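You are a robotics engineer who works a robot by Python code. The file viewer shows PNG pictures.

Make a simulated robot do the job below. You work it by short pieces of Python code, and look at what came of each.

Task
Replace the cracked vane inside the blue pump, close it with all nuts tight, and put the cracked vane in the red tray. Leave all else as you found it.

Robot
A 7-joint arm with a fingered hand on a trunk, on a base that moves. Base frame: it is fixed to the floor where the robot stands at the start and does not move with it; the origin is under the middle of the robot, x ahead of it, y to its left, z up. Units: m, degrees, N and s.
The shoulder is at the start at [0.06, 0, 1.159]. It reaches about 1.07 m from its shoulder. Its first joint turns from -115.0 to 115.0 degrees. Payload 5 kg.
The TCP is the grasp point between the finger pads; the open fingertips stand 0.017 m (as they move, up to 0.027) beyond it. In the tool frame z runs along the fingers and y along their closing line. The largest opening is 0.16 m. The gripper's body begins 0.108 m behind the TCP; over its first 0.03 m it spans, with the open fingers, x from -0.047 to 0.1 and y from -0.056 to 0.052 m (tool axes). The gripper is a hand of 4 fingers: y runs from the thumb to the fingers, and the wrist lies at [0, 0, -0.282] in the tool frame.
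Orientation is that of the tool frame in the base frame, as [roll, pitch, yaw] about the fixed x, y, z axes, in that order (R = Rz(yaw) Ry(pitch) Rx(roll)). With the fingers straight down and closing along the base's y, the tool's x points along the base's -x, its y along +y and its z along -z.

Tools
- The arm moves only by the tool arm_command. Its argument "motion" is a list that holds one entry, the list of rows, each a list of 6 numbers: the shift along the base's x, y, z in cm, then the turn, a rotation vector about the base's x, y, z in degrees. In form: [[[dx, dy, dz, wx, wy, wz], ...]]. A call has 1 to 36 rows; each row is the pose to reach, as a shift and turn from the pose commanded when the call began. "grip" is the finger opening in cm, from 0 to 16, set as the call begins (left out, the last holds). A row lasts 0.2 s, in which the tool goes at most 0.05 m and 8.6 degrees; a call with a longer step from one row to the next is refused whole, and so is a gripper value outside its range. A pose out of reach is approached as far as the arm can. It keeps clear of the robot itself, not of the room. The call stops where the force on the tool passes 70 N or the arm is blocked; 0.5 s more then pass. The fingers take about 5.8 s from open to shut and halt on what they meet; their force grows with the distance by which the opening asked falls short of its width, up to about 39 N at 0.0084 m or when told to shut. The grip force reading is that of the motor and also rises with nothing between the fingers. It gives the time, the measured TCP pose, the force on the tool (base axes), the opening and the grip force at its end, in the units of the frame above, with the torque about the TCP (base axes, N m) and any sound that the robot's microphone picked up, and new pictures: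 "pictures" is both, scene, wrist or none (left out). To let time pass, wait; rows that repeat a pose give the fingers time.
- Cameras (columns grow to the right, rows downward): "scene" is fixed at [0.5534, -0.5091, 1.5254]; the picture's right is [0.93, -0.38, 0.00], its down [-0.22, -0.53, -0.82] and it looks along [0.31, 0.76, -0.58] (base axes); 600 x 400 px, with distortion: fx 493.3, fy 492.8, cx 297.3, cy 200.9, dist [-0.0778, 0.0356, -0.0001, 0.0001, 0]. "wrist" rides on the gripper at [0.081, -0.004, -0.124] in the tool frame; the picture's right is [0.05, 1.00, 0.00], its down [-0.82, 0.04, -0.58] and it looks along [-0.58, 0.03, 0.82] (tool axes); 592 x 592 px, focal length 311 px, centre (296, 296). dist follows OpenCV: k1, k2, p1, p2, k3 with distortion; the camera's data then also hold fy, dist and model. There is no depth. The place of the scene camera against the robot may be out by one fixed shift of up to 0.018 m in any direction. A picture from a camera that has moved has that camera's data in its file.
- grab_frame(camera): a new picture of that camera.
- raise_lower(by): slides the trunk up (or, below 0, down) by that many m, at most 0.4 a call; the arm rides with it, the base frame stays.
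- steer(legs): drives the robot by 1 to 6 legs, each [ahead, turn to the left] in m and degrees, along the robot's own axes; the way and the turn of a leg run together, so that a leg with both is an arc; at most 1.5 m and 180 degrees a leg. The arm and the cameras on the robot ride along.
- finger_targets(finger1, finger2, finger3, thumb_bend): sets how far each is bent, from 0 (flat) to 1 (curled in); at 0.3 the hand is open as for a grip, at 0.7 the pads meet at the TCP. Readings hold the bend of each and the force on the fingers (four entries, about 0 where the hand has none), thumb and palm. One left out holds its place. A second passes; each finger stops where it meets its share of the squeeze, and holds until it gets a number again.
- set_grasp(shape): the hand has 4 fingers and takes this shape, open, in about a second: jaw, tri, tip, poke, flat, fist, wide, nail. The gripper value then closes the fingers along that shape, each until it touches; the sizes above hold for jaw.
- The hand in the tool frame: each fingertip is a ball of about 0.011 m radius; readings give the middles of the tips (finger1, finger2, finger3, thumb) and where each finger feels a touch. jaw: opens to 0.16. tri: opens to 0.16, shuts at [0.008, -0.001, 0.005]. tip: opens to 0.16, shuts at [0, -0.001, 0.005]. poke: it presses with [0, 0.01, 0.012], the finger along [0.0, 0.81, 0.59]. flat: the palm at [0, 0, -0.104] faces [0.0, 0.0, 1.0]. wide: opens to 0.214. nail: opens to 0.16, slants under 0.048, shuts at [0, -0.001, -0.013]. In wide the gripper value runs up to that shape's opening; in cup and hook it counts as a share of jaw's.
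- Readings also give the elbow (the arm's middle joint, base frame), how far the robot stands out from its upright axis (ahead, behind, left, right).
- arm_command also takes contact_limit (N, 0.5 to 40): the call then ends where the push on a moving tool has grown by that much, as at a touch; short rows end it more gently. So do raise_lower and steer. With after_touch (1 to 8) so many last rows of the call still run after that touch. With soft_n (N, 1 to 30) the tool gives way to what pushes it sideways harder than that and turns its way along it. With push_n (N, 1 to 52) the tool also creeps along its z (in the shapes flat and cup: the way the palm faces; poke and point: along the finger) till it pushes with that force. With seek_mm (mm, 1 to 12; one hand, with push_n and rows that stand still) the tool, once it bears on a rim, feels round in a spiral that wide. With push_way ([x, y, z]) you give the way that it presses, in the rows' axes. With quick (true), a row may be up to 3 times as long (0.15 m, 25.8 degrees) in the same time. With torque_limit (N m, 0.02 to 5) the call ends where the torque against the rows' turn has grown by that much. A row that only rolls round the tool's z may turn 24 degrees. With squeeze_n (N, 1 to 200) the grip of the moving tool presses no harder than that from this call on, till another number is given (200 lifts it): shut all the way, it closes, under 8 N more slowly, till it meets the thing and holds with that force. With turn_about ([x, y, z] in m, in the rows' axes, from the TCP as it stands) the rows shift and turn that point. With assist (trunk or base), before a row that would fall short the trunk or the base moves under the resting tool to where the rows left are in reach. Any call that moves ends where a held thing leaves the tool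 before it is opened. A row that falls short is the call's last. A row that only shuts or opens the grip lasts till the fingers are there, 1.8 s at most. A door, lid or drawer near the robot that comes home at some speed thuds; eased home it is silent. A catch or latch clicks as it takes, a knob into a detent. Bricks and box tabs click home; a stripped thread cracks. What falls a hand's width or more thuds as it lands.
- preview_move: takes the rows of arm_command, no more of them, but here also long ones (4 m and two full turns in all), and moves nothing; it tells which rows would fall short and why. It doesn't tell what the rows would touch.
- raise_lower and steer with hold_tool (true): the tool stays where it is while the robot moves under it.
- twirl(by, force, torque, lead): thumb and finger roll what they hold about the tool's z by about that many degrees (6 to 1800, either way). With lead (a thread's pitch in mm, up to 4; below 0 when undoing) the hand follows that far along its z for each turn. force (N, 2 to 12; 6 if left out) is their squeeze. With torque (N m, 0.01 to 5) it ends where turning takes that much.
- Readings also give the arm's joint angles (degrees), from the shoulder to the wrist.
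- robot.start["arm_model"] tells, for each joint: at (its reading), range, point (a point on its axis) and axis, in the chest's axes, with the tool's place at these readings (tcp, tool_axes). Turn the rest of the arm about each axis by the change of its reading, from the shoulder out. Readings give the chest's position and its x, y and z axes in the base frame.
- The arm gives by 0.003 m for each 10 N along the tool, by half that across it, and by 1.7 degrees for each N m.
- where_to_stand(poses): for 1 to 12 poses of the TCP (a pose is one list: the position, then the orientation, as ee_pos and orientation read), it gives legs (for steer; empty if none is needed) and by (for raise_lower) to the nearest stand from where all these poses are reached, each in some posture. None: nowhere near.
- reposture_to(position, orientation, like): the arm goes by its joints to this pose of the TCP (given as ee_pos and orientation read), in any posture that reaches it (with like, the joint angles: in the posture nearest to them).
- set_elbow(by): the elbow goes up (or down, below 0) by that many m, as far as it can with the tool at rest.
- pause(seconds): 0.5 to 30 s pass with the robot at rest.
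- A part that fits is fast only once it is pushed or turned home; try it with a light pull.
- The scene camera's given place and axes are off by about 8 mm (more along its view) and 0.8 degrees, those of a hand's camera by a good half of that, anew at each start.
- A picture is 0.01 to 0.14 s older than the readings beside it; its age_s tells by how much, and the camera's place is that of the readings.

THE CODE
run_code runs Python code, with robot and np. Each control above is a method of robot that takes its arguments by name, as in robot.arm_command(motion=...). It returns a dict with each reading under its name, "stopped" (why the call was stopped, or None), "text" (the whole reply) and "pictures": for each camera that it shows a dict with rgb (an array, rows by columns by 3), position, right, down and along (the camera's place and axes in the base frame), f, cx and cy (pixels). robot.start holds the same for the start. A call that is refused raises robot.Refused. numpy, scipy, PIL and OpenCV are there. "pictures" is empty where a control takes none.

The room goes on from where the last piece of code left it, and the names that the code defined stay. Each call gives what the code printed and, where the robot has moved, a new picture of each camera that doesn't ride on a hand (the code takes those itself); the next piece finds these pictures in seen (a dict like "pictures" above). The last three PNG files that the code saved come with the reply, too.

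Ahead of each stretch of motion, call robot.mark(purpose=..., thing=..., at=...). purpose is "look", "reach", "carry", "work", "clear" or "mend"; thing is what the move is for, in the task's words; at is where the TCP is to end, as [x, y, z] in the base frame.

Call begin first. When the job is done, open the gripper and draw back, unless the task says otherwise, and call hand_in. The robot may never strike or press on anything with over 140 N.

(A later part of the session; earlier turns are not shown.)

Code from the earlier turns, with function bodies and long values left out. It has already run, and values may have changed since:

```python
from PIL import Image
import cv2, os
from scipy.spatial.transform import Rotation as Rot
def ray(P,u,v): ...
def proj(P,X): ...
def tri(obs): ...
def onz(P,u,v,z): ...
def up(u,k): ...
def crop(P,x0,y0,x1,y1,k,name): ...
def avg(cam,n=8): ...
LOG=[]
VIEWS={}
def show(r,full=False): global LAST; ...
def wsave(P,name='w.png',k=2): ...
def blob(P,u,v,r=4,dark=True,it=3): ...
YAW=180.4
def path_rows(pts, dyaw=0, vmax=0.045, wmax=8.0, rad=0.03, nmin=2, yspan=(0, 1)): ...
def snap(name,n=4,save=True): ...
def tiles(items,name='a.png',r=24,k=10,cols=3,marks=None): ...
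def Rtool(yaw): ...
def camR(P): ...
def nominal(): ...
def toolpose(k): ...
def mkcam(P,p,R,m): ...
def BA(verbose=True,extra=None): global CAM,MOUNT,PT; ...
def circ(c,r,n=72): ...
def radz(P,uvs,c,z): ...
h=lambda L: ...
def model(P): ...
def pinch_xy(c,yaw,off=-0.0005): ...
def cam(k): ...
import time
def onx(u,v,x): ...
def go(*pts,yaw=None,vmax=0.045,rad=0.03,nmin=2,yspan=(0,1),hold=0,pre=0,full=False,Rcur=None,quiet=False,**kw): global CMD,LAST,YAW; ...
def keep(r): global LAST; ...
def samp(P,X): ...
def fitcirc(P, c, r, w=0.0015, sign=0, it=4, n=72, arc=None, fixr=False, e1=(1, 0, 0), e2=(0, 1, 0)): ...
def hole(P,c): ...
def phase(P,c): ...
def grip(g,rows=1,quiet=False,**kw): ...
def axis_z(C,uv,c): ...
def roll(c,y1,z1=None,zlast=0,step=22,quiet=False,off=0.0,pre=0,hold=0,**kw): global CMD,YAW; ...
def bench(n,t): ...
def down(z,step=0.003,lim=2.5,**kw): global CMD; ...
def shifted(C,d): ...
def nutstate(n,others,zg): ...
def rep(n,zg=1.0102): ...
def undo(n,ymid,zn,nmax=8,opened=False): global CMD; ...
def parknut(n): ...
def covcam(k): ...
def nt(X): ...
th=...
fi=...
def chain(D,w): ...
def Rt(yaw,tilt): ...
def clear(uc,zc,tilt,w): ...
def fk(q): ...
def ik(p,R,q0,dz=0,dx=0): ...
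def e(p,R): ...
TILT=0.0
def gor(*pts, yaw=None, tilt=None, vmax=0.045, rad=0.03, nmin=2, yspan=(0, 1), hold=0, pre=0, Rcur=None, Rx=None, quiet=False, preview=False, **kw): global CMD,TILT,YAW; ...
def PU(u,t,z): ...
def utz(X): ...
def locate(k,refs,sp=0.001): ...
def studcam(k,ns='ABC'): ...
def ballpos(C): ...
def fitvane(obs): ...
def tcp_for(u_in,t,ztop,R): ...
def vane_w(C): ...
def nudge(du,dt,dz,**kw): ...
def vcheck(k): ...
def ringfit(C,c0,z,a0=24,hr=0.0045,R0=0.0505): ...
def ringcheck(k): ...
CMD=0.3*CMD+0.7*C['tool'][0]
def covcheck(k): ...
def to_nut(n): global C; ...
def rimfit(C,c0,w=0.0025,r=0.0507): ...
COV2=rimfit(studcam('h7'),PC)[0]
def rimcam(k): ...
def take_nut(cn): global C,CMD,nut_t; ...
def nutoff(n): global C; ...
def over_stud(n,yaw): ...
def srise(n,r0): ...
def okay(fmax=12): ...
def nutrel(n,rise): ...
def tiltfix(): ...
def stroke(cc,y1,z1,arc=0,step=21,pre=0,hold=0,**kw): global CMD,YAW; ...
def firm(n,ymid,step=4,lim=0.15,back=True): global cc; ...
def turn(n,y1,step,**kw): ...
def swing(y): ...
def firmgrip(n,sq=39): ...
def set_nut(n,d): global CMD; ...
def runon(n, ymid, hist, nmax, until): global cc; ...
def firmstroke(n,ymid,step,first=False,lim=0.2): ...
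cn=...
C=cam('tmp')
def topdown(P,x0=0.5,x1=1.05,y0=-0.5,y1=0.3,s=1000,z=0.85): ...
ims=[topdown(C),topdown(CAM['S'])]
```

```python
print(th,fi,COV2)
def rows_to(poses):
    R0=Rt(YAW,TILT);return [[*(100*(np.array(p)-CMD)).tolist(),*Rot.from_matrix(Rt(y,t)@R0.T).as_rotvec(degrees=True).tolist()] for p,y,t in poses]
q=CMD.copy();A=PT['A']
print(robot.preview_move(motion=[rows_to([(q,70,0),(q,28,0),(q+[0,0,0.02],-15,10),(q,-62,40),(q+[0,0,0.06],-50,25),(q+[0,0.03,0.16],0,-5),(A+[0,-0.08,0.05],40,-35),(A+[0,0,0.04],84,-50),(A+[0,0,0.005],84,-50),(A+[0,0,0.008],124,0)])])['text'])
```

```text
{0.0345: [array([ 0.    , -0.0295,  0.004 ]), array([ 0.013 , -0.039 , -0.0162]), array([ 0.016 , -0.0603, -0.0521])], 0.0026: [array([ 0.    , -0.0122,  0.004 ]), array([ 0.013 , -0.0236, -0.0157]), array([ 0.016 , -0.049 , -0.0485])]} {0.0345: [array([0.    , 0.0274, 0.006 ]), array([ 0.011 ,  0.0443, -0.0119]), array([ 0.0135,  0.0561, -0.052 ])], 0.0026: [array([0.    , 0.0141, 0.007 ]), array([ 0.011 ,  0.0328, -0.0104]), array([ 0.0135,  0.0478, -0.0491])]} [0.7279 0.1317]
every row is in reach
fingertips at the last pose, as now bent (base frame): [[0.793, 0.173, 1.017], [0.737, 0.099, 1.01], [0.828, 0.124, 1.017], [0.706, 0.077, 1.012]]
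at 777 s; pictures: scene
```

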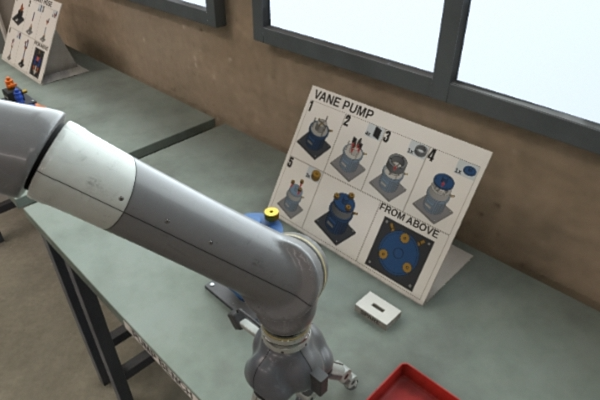

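```python
def cross_rays(L):
    A_=np.zeros((3,3));b_=np.zeros(3)
    for P,g in L:
        o=np.array(P['position']);d_=np.r_[g,0.85]-o;d_/=np.linalg.norm(d_);M=np.eye(3)-np.outer(d_,d_);A_+=M;b_+=M@o
    return np.linalg.solve(A_,b_)
c1=cross_rays([(cam('t1'),(0.755,-0.158)),(cam('s1'),(0.772,-0.19))]);c2=cross_rays([(cam('t1'),(0.868,-0.107)),(cam('s1'),(0.882,-0.135)),(CAM['S'],(0.895,-0.118))]);print(c1,c2)
nI=np.array([0.910,0.414]);eE=np.array([0.414,-0.910])
def traydist(X):
    a=(X[:2]-c1[:2])@nI;b=(X[:2]-c1[:2])@eE;return np.hypot(max(-a,a-0.11,0),max(-b,b-0.15,0))
q=np.array([0.655,-0.088,0.8716])
rows=path_rows([[0,0,0.008],q-CMD+[0,0,0.007],q-CMD],86,0.02,rad=0.007,yspan=(0.15,0.95))
for r_ in rows:
    p=CMD+np.array(r_[:3])/100;R=Rtool(114-r_[5]);print(np.round(p,3),round(114-r_[5]),[round(traydist(p+R@np.array(t))-0.013,3) for t in ([0.03,0.106,0],[-0.03,0.106,0],[-0.03,0.12,-0.03])])
def nutwire(top,a,rk=0.0125):
    a=a/np.linalg.norm(a);e1=np.cross(a,[0.3,0.2,1.0] if abs(a[2])<0.8 else [1,0,0]);e1/=np.linalg.norm(e1);e2=np.cross(a,e1);t=np.linspace(0,2*np.pi,60,endpoint=False);D=np.outer(np.cos(t),e1)+np.outer(np.sin(t),e2)
    return [top+0.0031*D,top+rk*D,top-0.012*a+rk*D,top-0.018*a+0.007*D]
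p,R=C['tool'];top=p+R@np.array([0.0005,0.0079,0.0055]);print(top)
tiles([(VIEWS['tmp'],296,290,proj(C,np.vstack(nutwire(top,R[:,1]))))],r=45,k=10,cols=1)
```

```text
[ 0.7839 -0.1721  0.8741] [ 0.8821 -0.1267  0.8705]
[ 0.686 -0.143  0.872] 114 [np.float64(0.083), np.float64(0.023), np.float64(0.023)]
[ 0.686 -0.143  0.875] 114 [np.float64(0.083), np.float64(0.023), np.float64(0.023)]
[ 0.685 -0.141  0.878] 114 [np.float64(0.085), np.float64(0.025), np.float64(0.025)]
[ 0.683 -0.138  0.879] 113 [np.float64(0.087), np.float64(0.027), np.float64(0.027)]
[ 0.681 -0.134  0.879] 106 [np.float64(0.079), np.float64(0.02), np.float64(0.018)]
[ 0.678 -0.13   0.879] 99 [np.float64(0.071), np.float64(0.013), np.float64(0.009)]
[ 0.676 -0.125  0.879] 92 [np.float64(0.062), np.float64(0.006), np.float64(0.001)]
[ 0.673 -0.121  0.879] 84 [np.float64(0.052), np.float64(0.001), np.float64(-0.007)]
[ 0.671 -0.116  0.879] 76 [np.float64(0.043), np.float64(0.005), np.float64(-0.009)]
[ 0.668 -0.111  0.879] 68 [np.float64(0.035), np.float64(0.016), np.float64(0.006)]
[ 0.665 -0.106  0.879] 61 [np.float64(0.028), np.float64(0.03), np.float64(0.021)]
[ 0.663 -0.102  0.879] 53 [np.float64(0.023), np.float64(0.044), np.float64(0.037)]
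[ 0.66  -0.098  0.879] 46 [np.float64(0.022), np.float64(0.058), np.float64(0.052)]
[ 0.658 -0.094  0.879] 40 [np.float64(0.025), np.float64(0.071), np.float64(0.066)]
[ 0.656 -0.09   0.878] 34 [np.float64(0.032), np.float64(0.083), np.float64(0.079)]
[ 0.655 -0.088  0.876] 29 [np.float64(0.038), np.float64(0.093), np.float64(0.09)]
[ 0.655 -0.088  0.873] 28 [np.float64(0.04), np.float64(0.095), np.float64(0.092)]
[ 0.655 -0.088  0.872] 28 [np.float64(0.04), np.float64(0.095), np.float64(0.092)]
[ 0.6931 -0.1402  0.8632]
at 777 s; pictures: a.png
```

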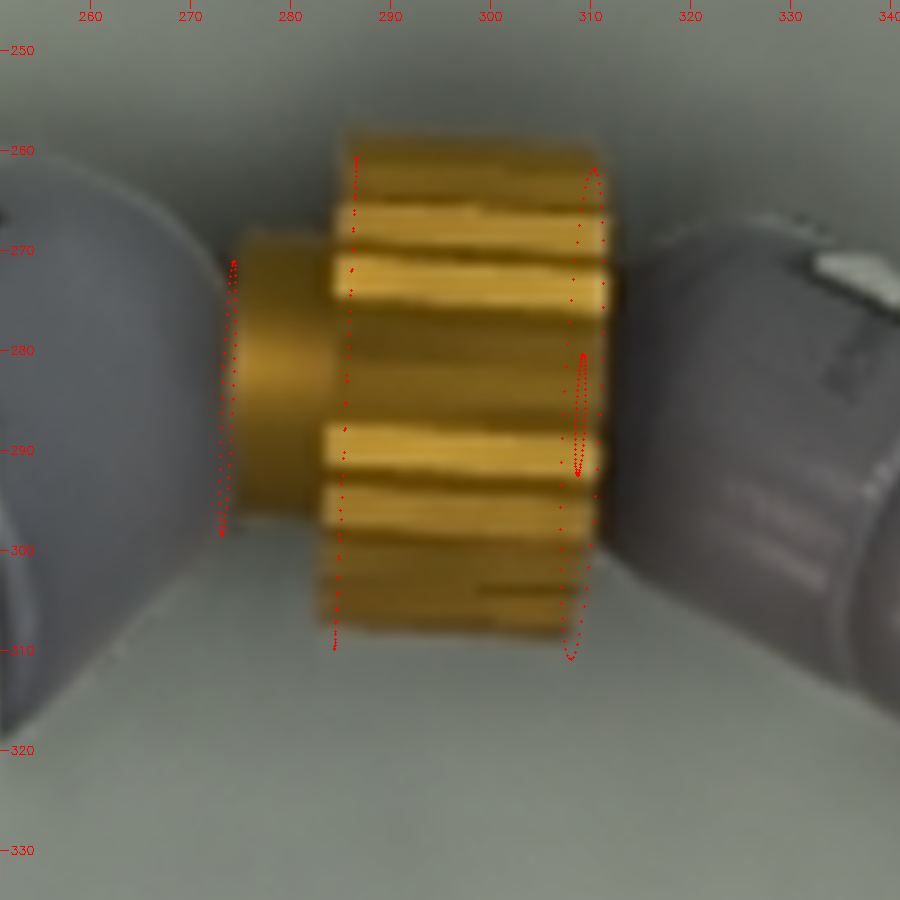

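```python
q=np.array([0.648,-0.072,0.8712])
pts=[CMD+[0,0,0.012],q+[0,0,0.011],q]
rows=path_rows([p_-CMD for p_ in pts],86,0.02,rad=0.01,yspan=(0.38,1.0))
m=min(traydist(CMD+np.array(r_[:3])/100+Rtool(114-r_[5])@np.array(t))-0.013 for r_ in rows for t in ([0.03,0.106,0],[-0.03,0.106,0],[-0.03,0.12,-0.03],[0.03,0.12,-0.03]));print(len(rows),m)
assert m>0.015
robot.mark(purpose='mend',thing='nut',at=q.tolist())
grip(1.2,rows=3,squeeze_n=5)
assert LAST['finger_force']>3 and LAST['gripper_width']>0.015
gor(*pts,yaw=28,vmax=0.02,rad=0.01,yspan=(0.38,1.0),hold=1)
time.sleep(0.5);snap('m1',4);C=cam('m1');p,R=C['tool'];print(p)
top=p+R@np.array([0.0015,0.0079,0.0055])
tiles([(VIEWS['m1'],296,290,proj(C,np.vstack(nutwire(top,R[:,1]))))],r=45,k=10,cols=1)
```

```text
23 0.011912307139319343
Traceback (most recent call last):
  File "code106", line 5, in <module>
    assert m>0.015
           ^^^^^^^
AssertionError
at 777 s; pictures: none, as the robot has not moved
```

```python
robot.mark(purpose='mend',thing='nut',at=q.tolist())
grip(1.2,rows=3,squeeze_n=5)
assert LAST['finger_force']>3 and LAST['gripper_width']>0.015
gor(*pts,yaw=28,vmax=0.02,rad=0.01,yspan=(0.38,1.0),hold=1)
time.sleep(0.5);snap('m1',4);C=cam('m1');p,R=C['tool'];print(p)
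top=p+R@np.array([0.0015,0.0079,0.0055])
tiles([(VIEWS['m1'],296,290,proj(C,np.vstack(nutwire(top,R[:,1]))))],r=45,k=10,cols=1)
```

```text
t 778.2 stop None pos [0.686, -0.1442, 0.8683] ori [-180.0, -0.2, 114.1] F [0.6, -0.4, 0.6] T [0.0, 0.03, -0.06] w 0.0166 ff 4.4 [0.0, 3.6, 0.0, 0.0, 3.4, 0.0] tips [0.0, 0.016, 0.0046] [-0.0002, -0.0204, 0.0042] {'mean force': [-0.04, -0.43, 0.1], 'touch': [None, [-0.0006, 0.008, 0.004], None, [-0.0019, -0.0098, 0.0023]], "joints allow a turn about the tool's z of": [330.0, -140.0]}
t 783.4 stop None pos [0.6487, -0.0709, 0.8688] ori [179.8, 0.0, 28.1] F [-0.2, 0.0, -0.5] T [0.0, -0.04, -0.03] w 0.0162 ff 4.7 [0.1, 3.7, 0.0, 0.0, 3.5, 0.0] tips [0.0002, 0.0167, 0.0061] [-0.0002, -0.0204, 0.0042] {'touch': [None, [0.0002, 0.0078, 0.0034], None, [-0.0011, -0.0106, 0.0016]], "joints allow a turn about the tool's z of": [250.0, -220.0]}
  read-cmd mm [ 0.7  1.1 -2.4] [-13.0, 21.5, -25.7, 109.8, -4.4, 60.0, 27.8]
[ 0.6491 -0.0704  0.869 ]
at 783 s; pictures: scene, w.png, a.png
```

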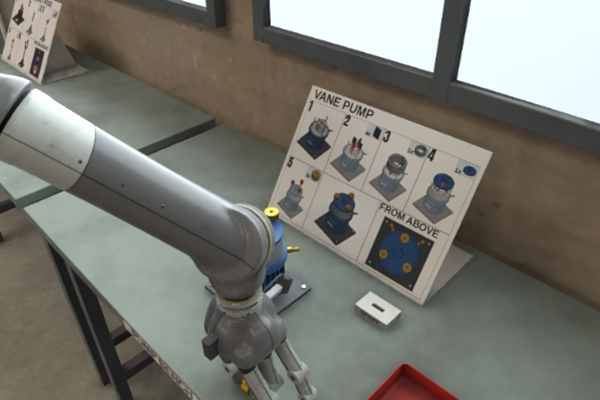

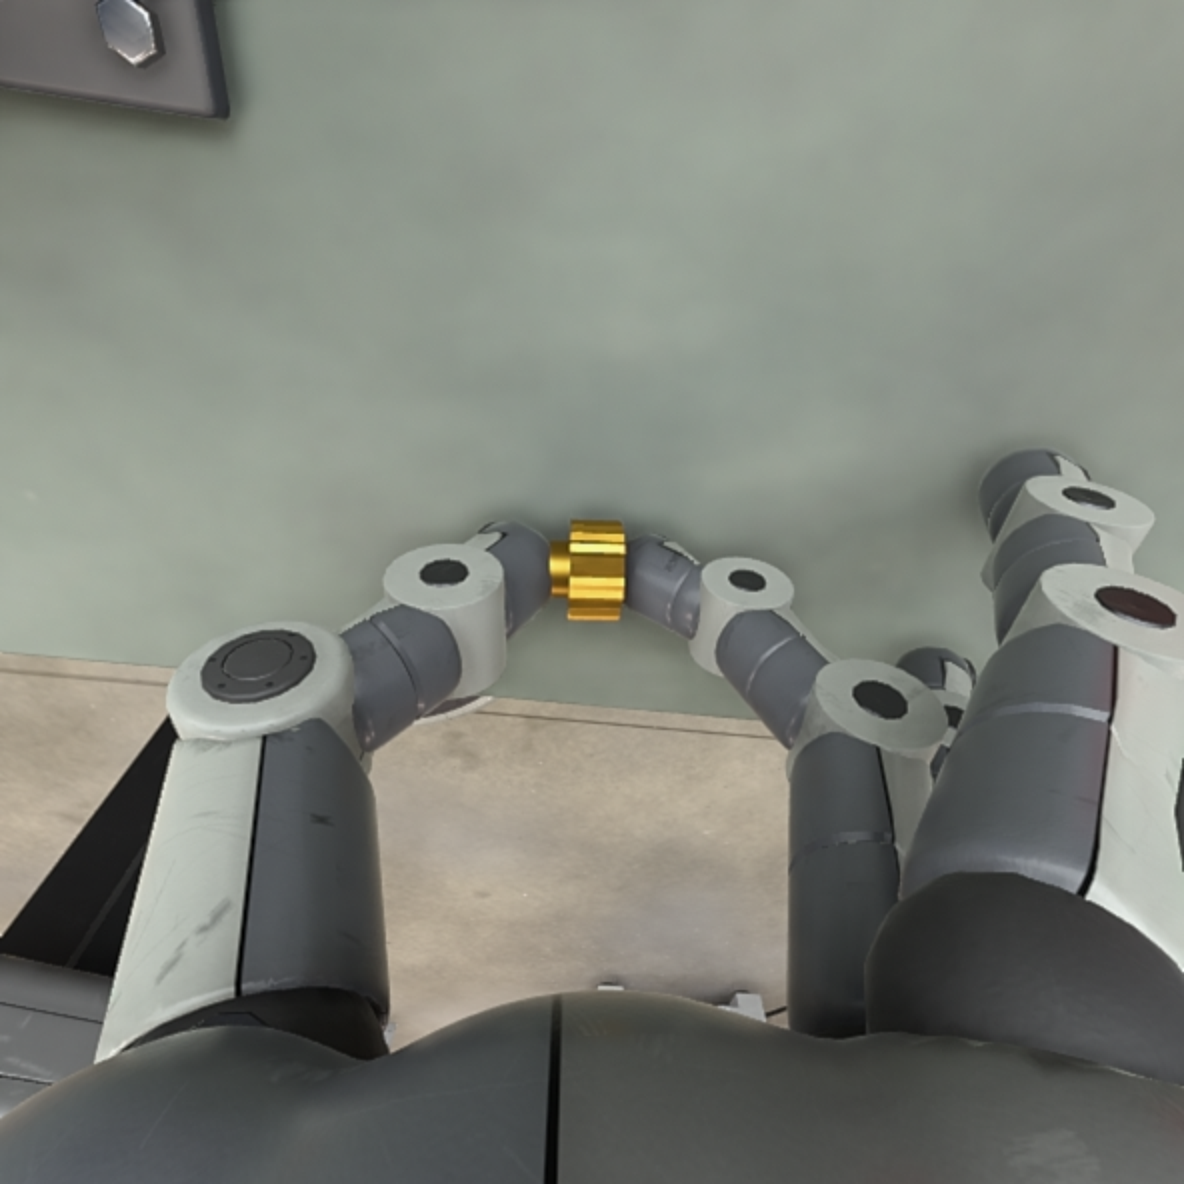

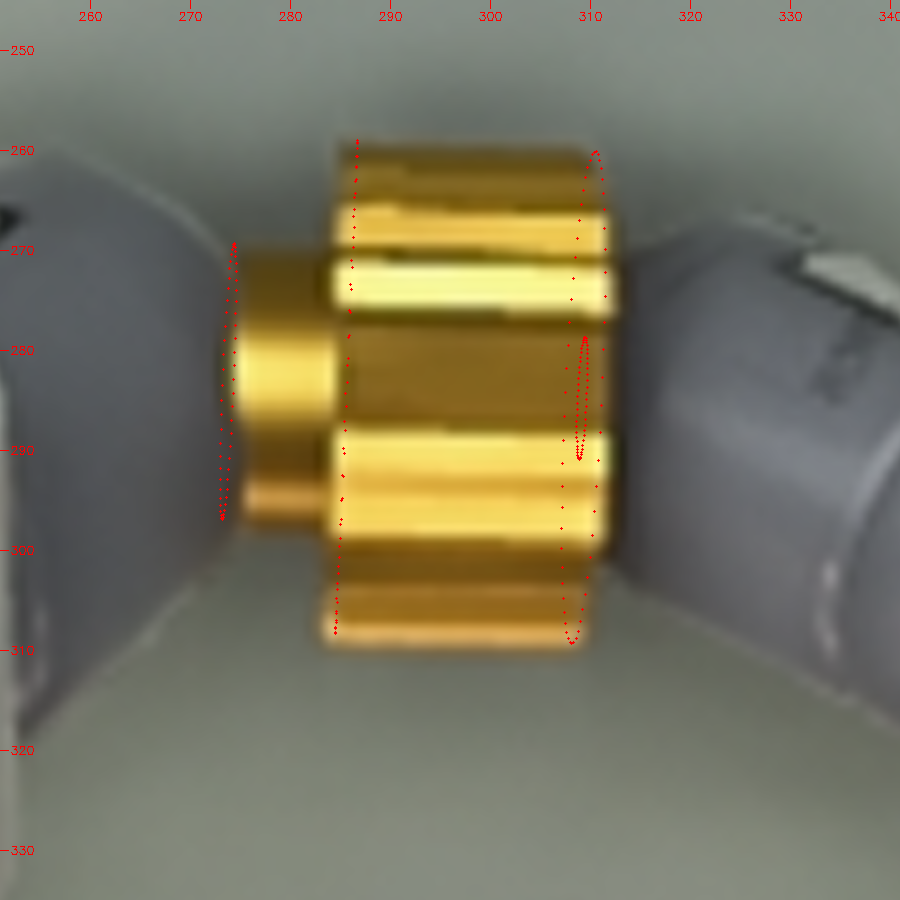

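```python
grip(3.8,rows=2)
time.sleep(0.7);snap('m2',6);C=cam('m2');p,R=C['tool'];print(p)
def silfit(C,top,a,free='xyA',z=None,show_=True,rk=0.0125):
    # fit the nut's outline to the yellow mask
    u0,v0=proj(C,top-0.006*a)[0];u0,v0=int(u0)-45,int(v0)-45;k=6
    im=C['rgb'][v0:v0+90,u0:u0+90].astype(float);yel=(im[...,0]-im[...,2])
    M=np.clip((yel-5)/55,0,1)
    def pose(x):
        t_=top+np.r_[x[0],x[1],x[2] if 'z' in free else 0]*1e-3
        a_=Rot.from_rotvec([x[4] if 'T' in free else 0,x[5] if 'T' in free else 0,x[3] if 'A' in free else 0],degrees=True).apply(a);return t_,a_
    def rend(x):
        t_,a_=pose(x);W=nutwire(t_,a_,rk);img=np.zeros((90*k,90*k),np.uint8)
        for S_ in (np.vstack(W[1:3]),np.vstack([W[3],W[3]+0.006*a_])):
            uv=(proj(C,S_)-[u0,v0]+0.5)*k-0.5;cv2.fillConvexPoly(img,cv2.convexHull((uv*16).round().astype(np.int32)),255,cv2.LINE_8,4)
        return cv2.GaussianBlur(cv2.resize(img.astype(np.float32)/255,(90,90),interpolation=cv2.INTER_AREA),(0,0),0.7)
    x=np.zeros(6)
    for it in range(25):
        r0=(rend(x)-M).ravel();J=[]
        for j in range(6):
            h_=np.zeros(6);h_[j]=0.25 if j<3 else 1.5;J.append(((rend(x+h_)-rend(x-h_))/(2*h_[j])).ravel())
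        J=np.array(J).T;x=x-np.linalg.solve(J.T@J+0.01*np.eye(6),J.T@r0)
    t_,a_=pose(x)
    if show_: tiles([(C,u0+45,v0+45,proj(C,np.vstack(nutwire(t_,a_,rk))))],r=45,k=10,cols=1)
    return t_,a_,float(np.abs(r0).sum())
ntop,na,e_=silfit(C,top,np.r_[R[:2,1],0]);print(ntop,na,np.degrees(np.arctan2(na[1],na[0])),e_,R.T@(ntop-p))
```

```text
t 785.0 stop None pos [0.6486, -0.0709, 0.8691] ori [179.8, 0.0, 28.1] F [0.0, 0.2, -0.2] T [-0.01, 0.02, -0.02] w 0.0385 ff 0.1 [0.1, 0.0, 0.0, 0.0, 0.0, 0.0] tips [-0.0003, 0.0292, 0.0058] [0.0, -0.0313, 0.0035] {'mean force': [0.08, -0.02, -0.29], "joints allow a turn about the tool's z of": [250.0, -220.0]}
[ 0.6491 -0.0705  0.8693]
[ 0.6531 -0.077   0.8636] [ 0.4234 -0.9059  0.    ] -64.94740756287564 258.3622890377469 [0.0005 0.0077 0.0057]
at 785 s; pictures: scene, w.png, a.png
```

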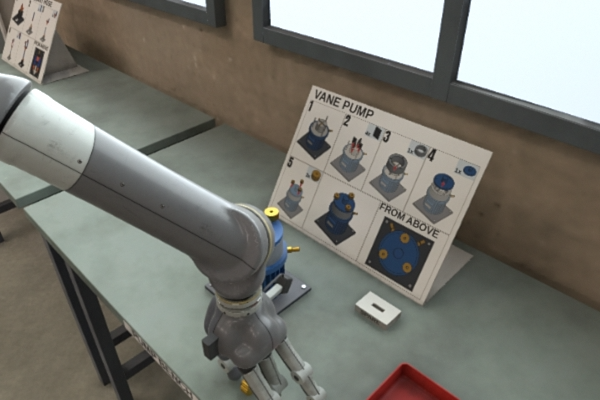

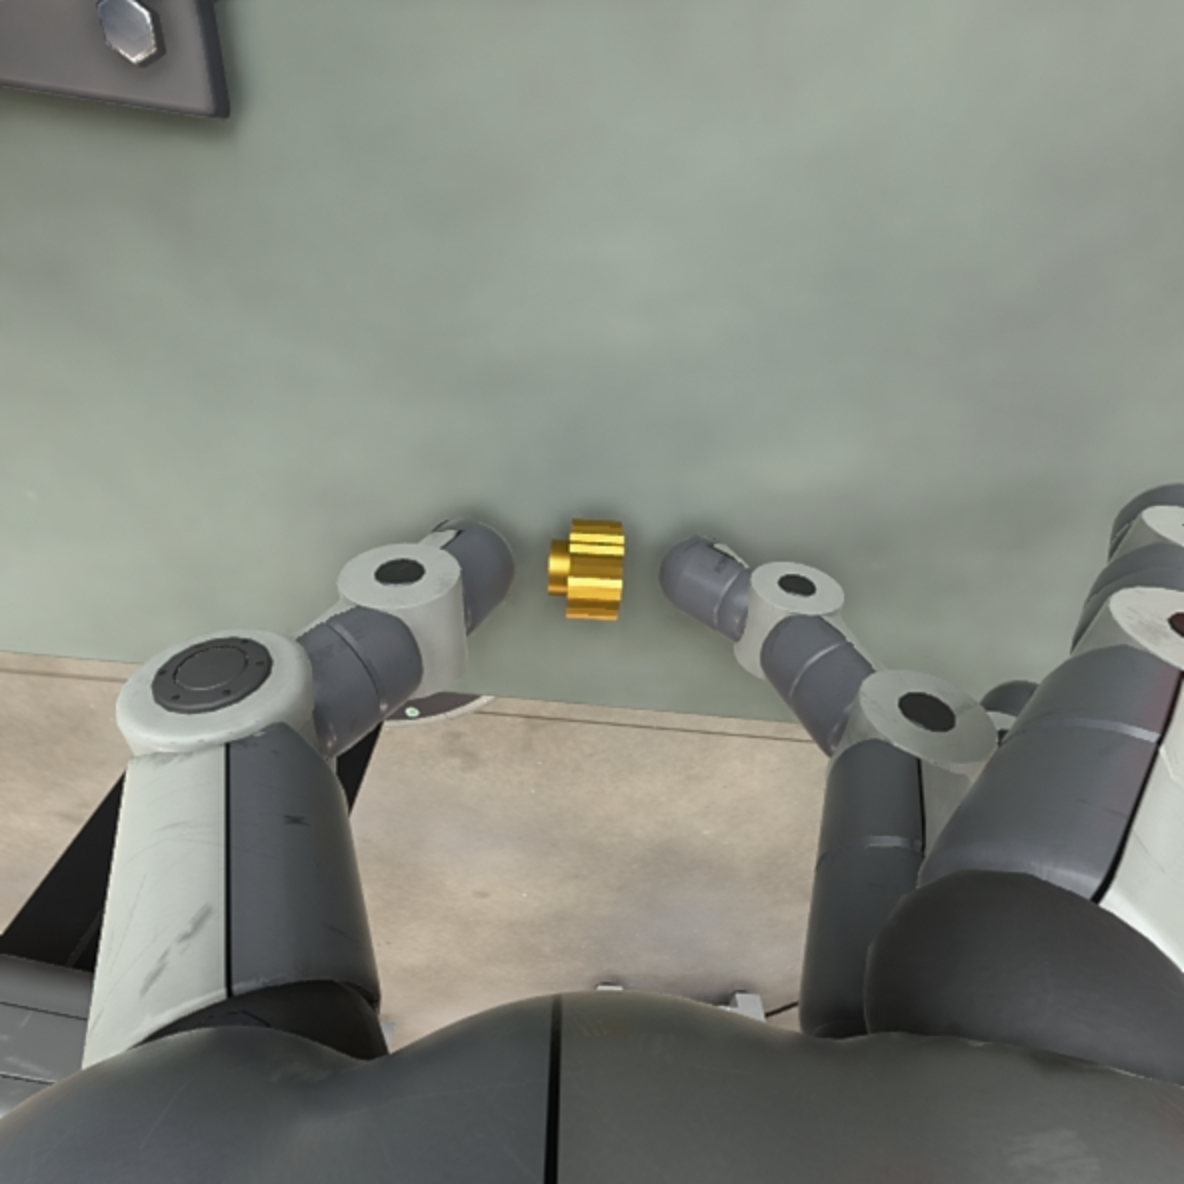

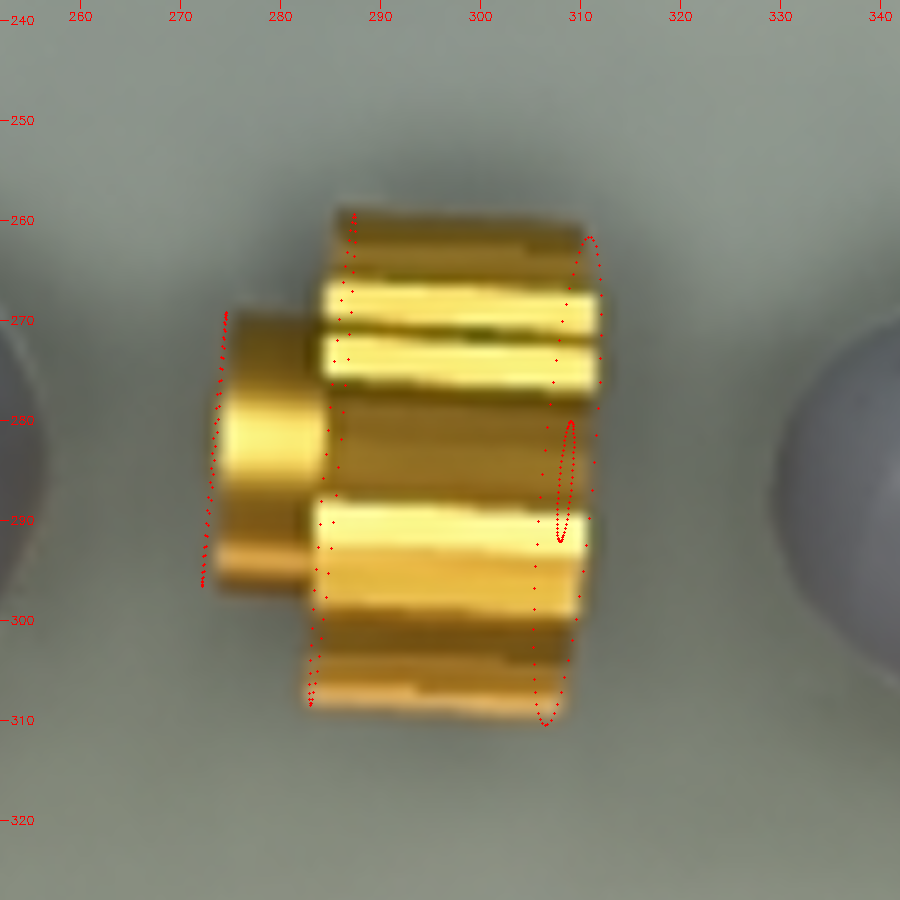

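```python
psi=-62.5;na=np.array([np.cos(np.radians(psi)),np.sin(np.radians(psi)),0]);ntop=np.array([0.6535,-0.0768,0.8632])
g=ntop-0.0055*na+[0,0,0.002];pg=g-Rt(psi,40)@np.array([0,-0.001,0.005]);print(pg)
robot.mark(purpose='mend',thing='nut',at=pg.tolist())
gor(CMD+[0,0,0.02],pg+[0,0,0.022],pg+[0,0,0.015],yaw=psi,tilt=40,rad=0.005,yspan=(0.15,1.0),hold=2,grip=3.4)
time.sleep(0.6);snap('m3',6);C=cam('m3');p,R=C['tool'];print(p)
tiles([(C,*proj(C,ntop)[0],proj(C,np.vstack(nutwire(ntop,na))))],r=45,k=10,cols=1)
```

```text
[ 0.6516 -0.0752  0.869 ]
t 789.8 stop None pos [0.6522, -0.0748, 0.8823] ori [180.0, 39.8, -62.1] F [-0.3, 0.9, 0.8] T [-0.02, -0.01, 0.0] w 0.0321 ff 0.0 [0.0, 0.0, 0.0, 0.1, 0.1, 0.0] tips [0.0, 0.0272, 0.0072] [0.0005, -0.0297, 0.005] {'mean force': [0.04, 0.13, -0.19], "joints allow a turn about the tool's z of": [150.0, -300.0]}
  read-cmd mm [ 0.6  0.4 -1.7] [-0.5, 45.2, -35.0, 84.6, 1.3, 119.6, 67.7]
[ 0.6535 -0.0755  0.8817]
at 790 s; pictures: scene, w.png, a.png
```

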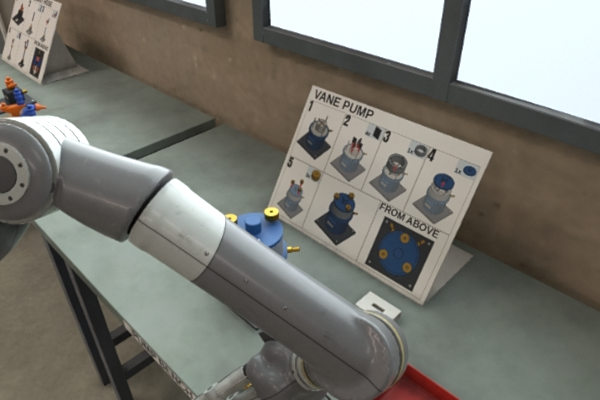

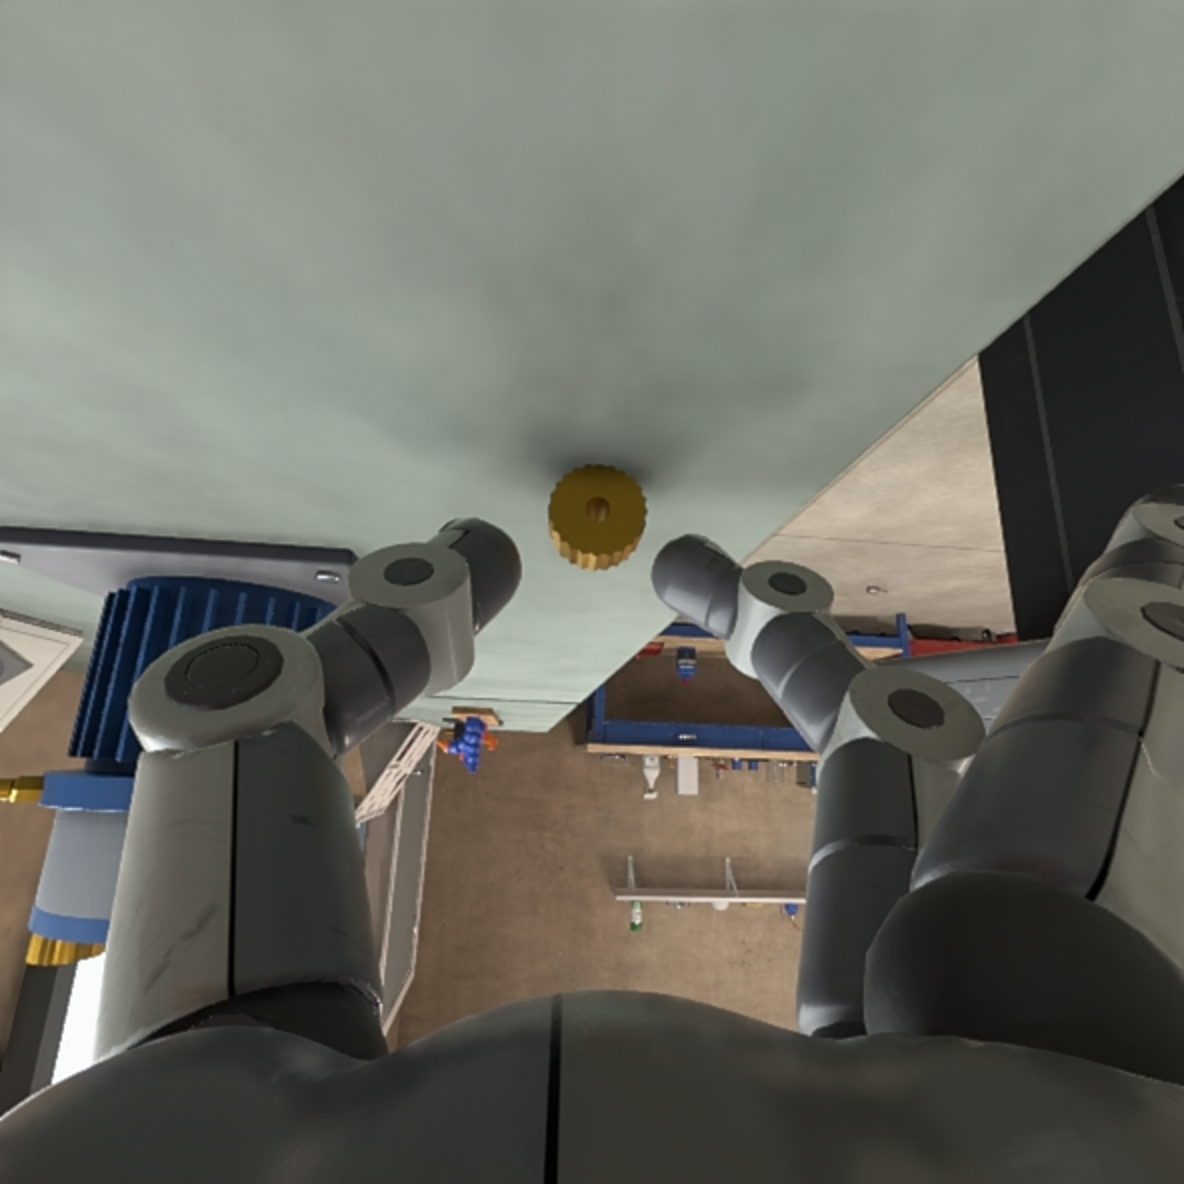

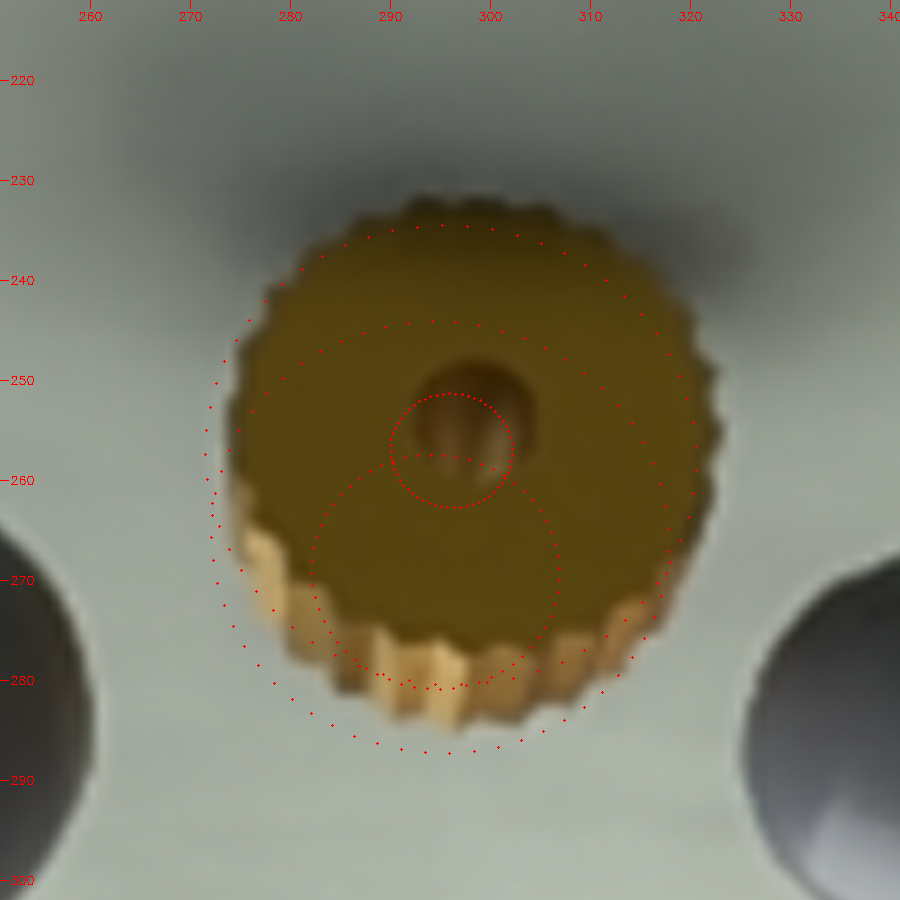

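```python
eh=np.cross(na,[0,0,1.0]);ez=np.array([0,0,1.0])
def face(C,c0,a):
    e1=np.cross(a,C['tool'][1][:,1]);e1/=np.linalg.norm(e1);e2=np.cross(a,e1)
    c,r,e_=fitcirc(C,c0,0.0121,0.0025,sign=-1,e1=e1,e2=e2,arc=np.arange(0,360,2.5));c2,r2,e2_=fitcirc(C,c,0.0032,0.001,sign=0,e1=e1,e2=e2);return c,r,e_,c2,r2,e2_
o,d_=ray(C,298.4,254.0);c0=o+d_*((ntop-o)@na)/(d_@na);print(c0,face(C,c0,na))
g=c0-0.0052*na+[0,0,0.0015];sh=g-R@np.array([0,-0.001,0.005])-p;print('shift',sh*1e3,sh@na,sh@eh)
sh=sh-0.4*(sh@na)*na
r=gor(CMD+np.r_[sh[:2],-0.004],CMD+sh,vmax=0.003,rad=0.002,contact_limit=2.5,grip=3.1)
time.sleep(0.6);snap('m4',6);C=cam('m4');p,R=C['tool'];print(p)
fc=face(C,c0,na);print(fc);b=p+R@np.array([0,-0.001,0.005]);print('balls - top: along, side, up',(b-fc[0])@na,(b-fc[0])@eh,(b-fc[0])[2])
tiles([(C,*proj(C,fc[0])[0],proj(C,np.vstack(nutwire(fc[0],na)+[p+R@np.array(LAST['fingertips'][i]) for i in (1,3)])))],r=70,k=7,cols=1)
```

```text
[ 0.6525 -0.0773  0.8615] (array([ 0.6526, -0.0773,  0.8633]), np.float64(0.013342924695755052), np.float64(0.19163790719475393), array([ 0.6529, -0.0771,  0.8619]), np.float64(0.002693150289250623), np.float64(0.12582159327931797))
shift [ -2.7677  -0.5176 -14.9042] -0.0008188411023565121 0.0026939679161332524
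t 791.8 stop stopped in row 7: the force on the tool changed by as much as was asked; the commanded pose now lies on the row's line, as far along as the tool got pos [0.6482, -0.0759, 0.8701] ori [-179.9, 39.8, -62.0] F [-0.4, -0.1, 1.5] T [0.02, -0.04, -0.05] w 0.031 ff 0.1 [0.1, 0.0, 0.0, 0.1, 1.2, 0.1] tips [-0.0003, 0.0261, 0.0059] [0.0001, -0.0291, 0.0042] {'touch': [None, None, None, [0.0078, -0.032, 0.0191]], "joints allow a turn about the tool's z of": [150.0, -300.0], 'stopped in row 7': "the force on the tool changed by as much as was asked; the commanded pose now lies on the row's line, as far along as the tool got"}
  read-cmd mm [-0.7  0.1  1. ] [-0.6, 45.9, -35.1, 85.6, 2.7, 117.8, 67.6]
[ 0.6494 -0.0759  0.8696]
(array([ 0.6524, -0.0774,  0.8632]), np.float64(0.012794860171421056), np.float64(0.2869423276081152), array([ 0.6517, -0.0777,  0.8619]), np.float64(0.0032267048147464504), np.float64(0.10032134641759709))
balls - top: along, side, up -0.005885173495692523 0.0010179895949077556 0.0026043322527165014
at 792 s; pictures: scene, w.png, a.png
```

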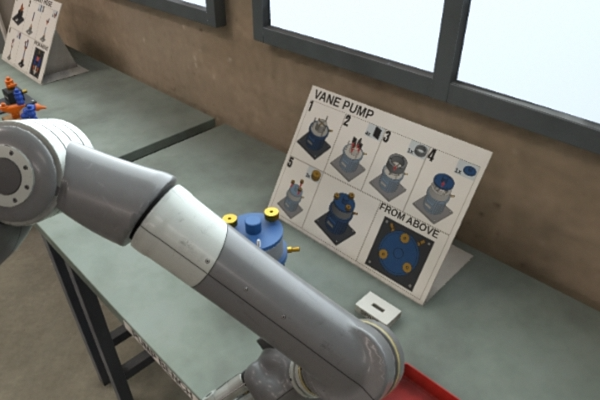

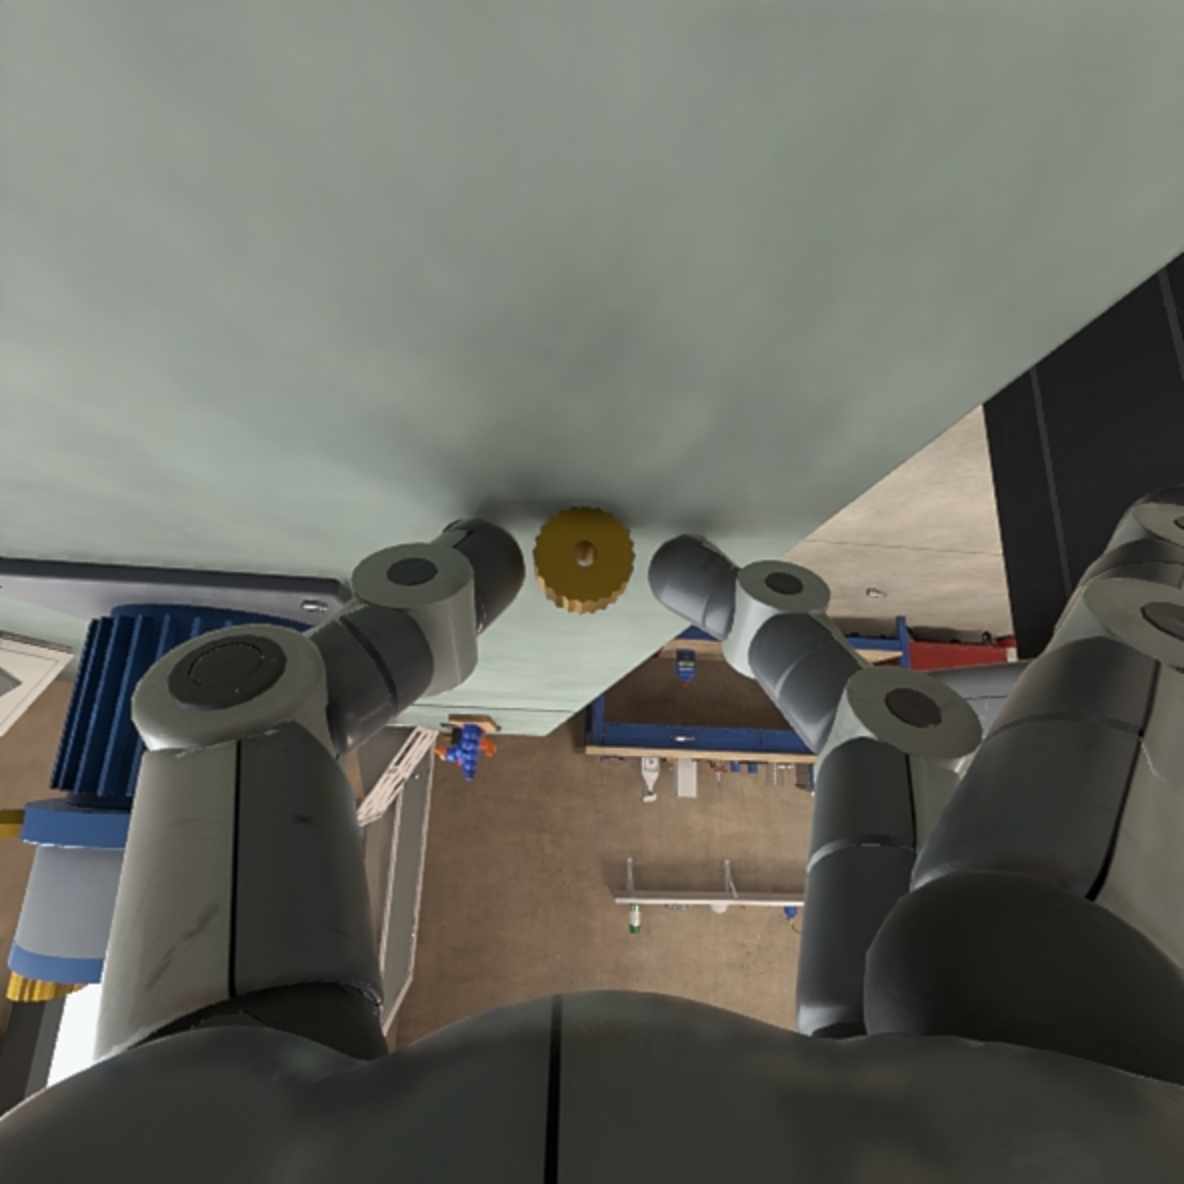

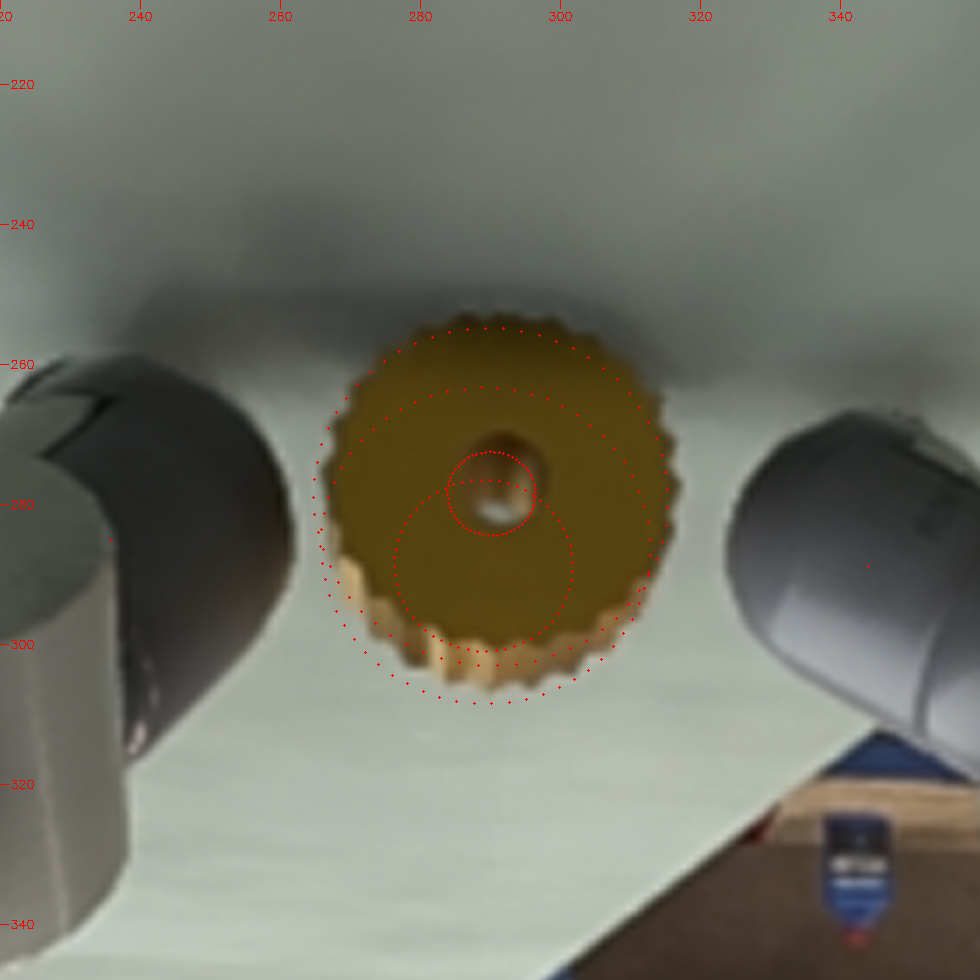

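```python
CMD=0.5*(p+np.array(LAST['ee_pos']))
grip(1.8,rows=5,squeeze_n=9)
time.sleep(0.6);snap('m5',6);C=cam('m5');p,R=C['tool'];print(p)
def bore(C,c0,a):
    e1=np.cross(a,C['tool'][1][:,1]);e1/=np.linalg.norm(e1);e2=np.cross(a,e1)
    return fitcirc(C,c0,0.0032,0.002,sign=0,e1=e1,e2=e2)
c5=bore(C,fc[3],na);print(c5,R.T@(c5[0]-p))
tiles([(C,296,285,proj(C,np.vstack(nutwire(c5[0],na)+[p+R@np.array(LAST['fingertips'][i]) for i in (1,3)])))],r=70,k=7,cols=1)
```

```text
t 793.3 stop None pos [0.6481, -0.0759, 0.8706] ori [180.0, 39.8, -62.1] F [0.3, 1.2, 0.5] T [0.0, 0.0, 0.0] w 0.0219 ff 3.9 [0.0, 3.2, 0.0, 0.0, 3.1, 0.1] tips [-0.0006, 0.0211, 0.0057] [0.0008, -0.0238, 0.0042] {'mean force': [0.17, 0.12, 0.38], 'touch': [None, [0.0008, 0.0125, 0.0057], None, [-0.0005, -0.0122, 0.0047]], "joints allow a turn about the tool's z of": [150.0, -300.0]}
[ 0.6489 -0.0762  0.8701]
(array([ 0.6506, -0.0783,  0.8624]), np.float64(0.003325031831150264), np.float64(0.08358542860373905)) [ 0.007  -0.0005  0.0042]
at 793 s; pictures: scene, w.png, a.png
```

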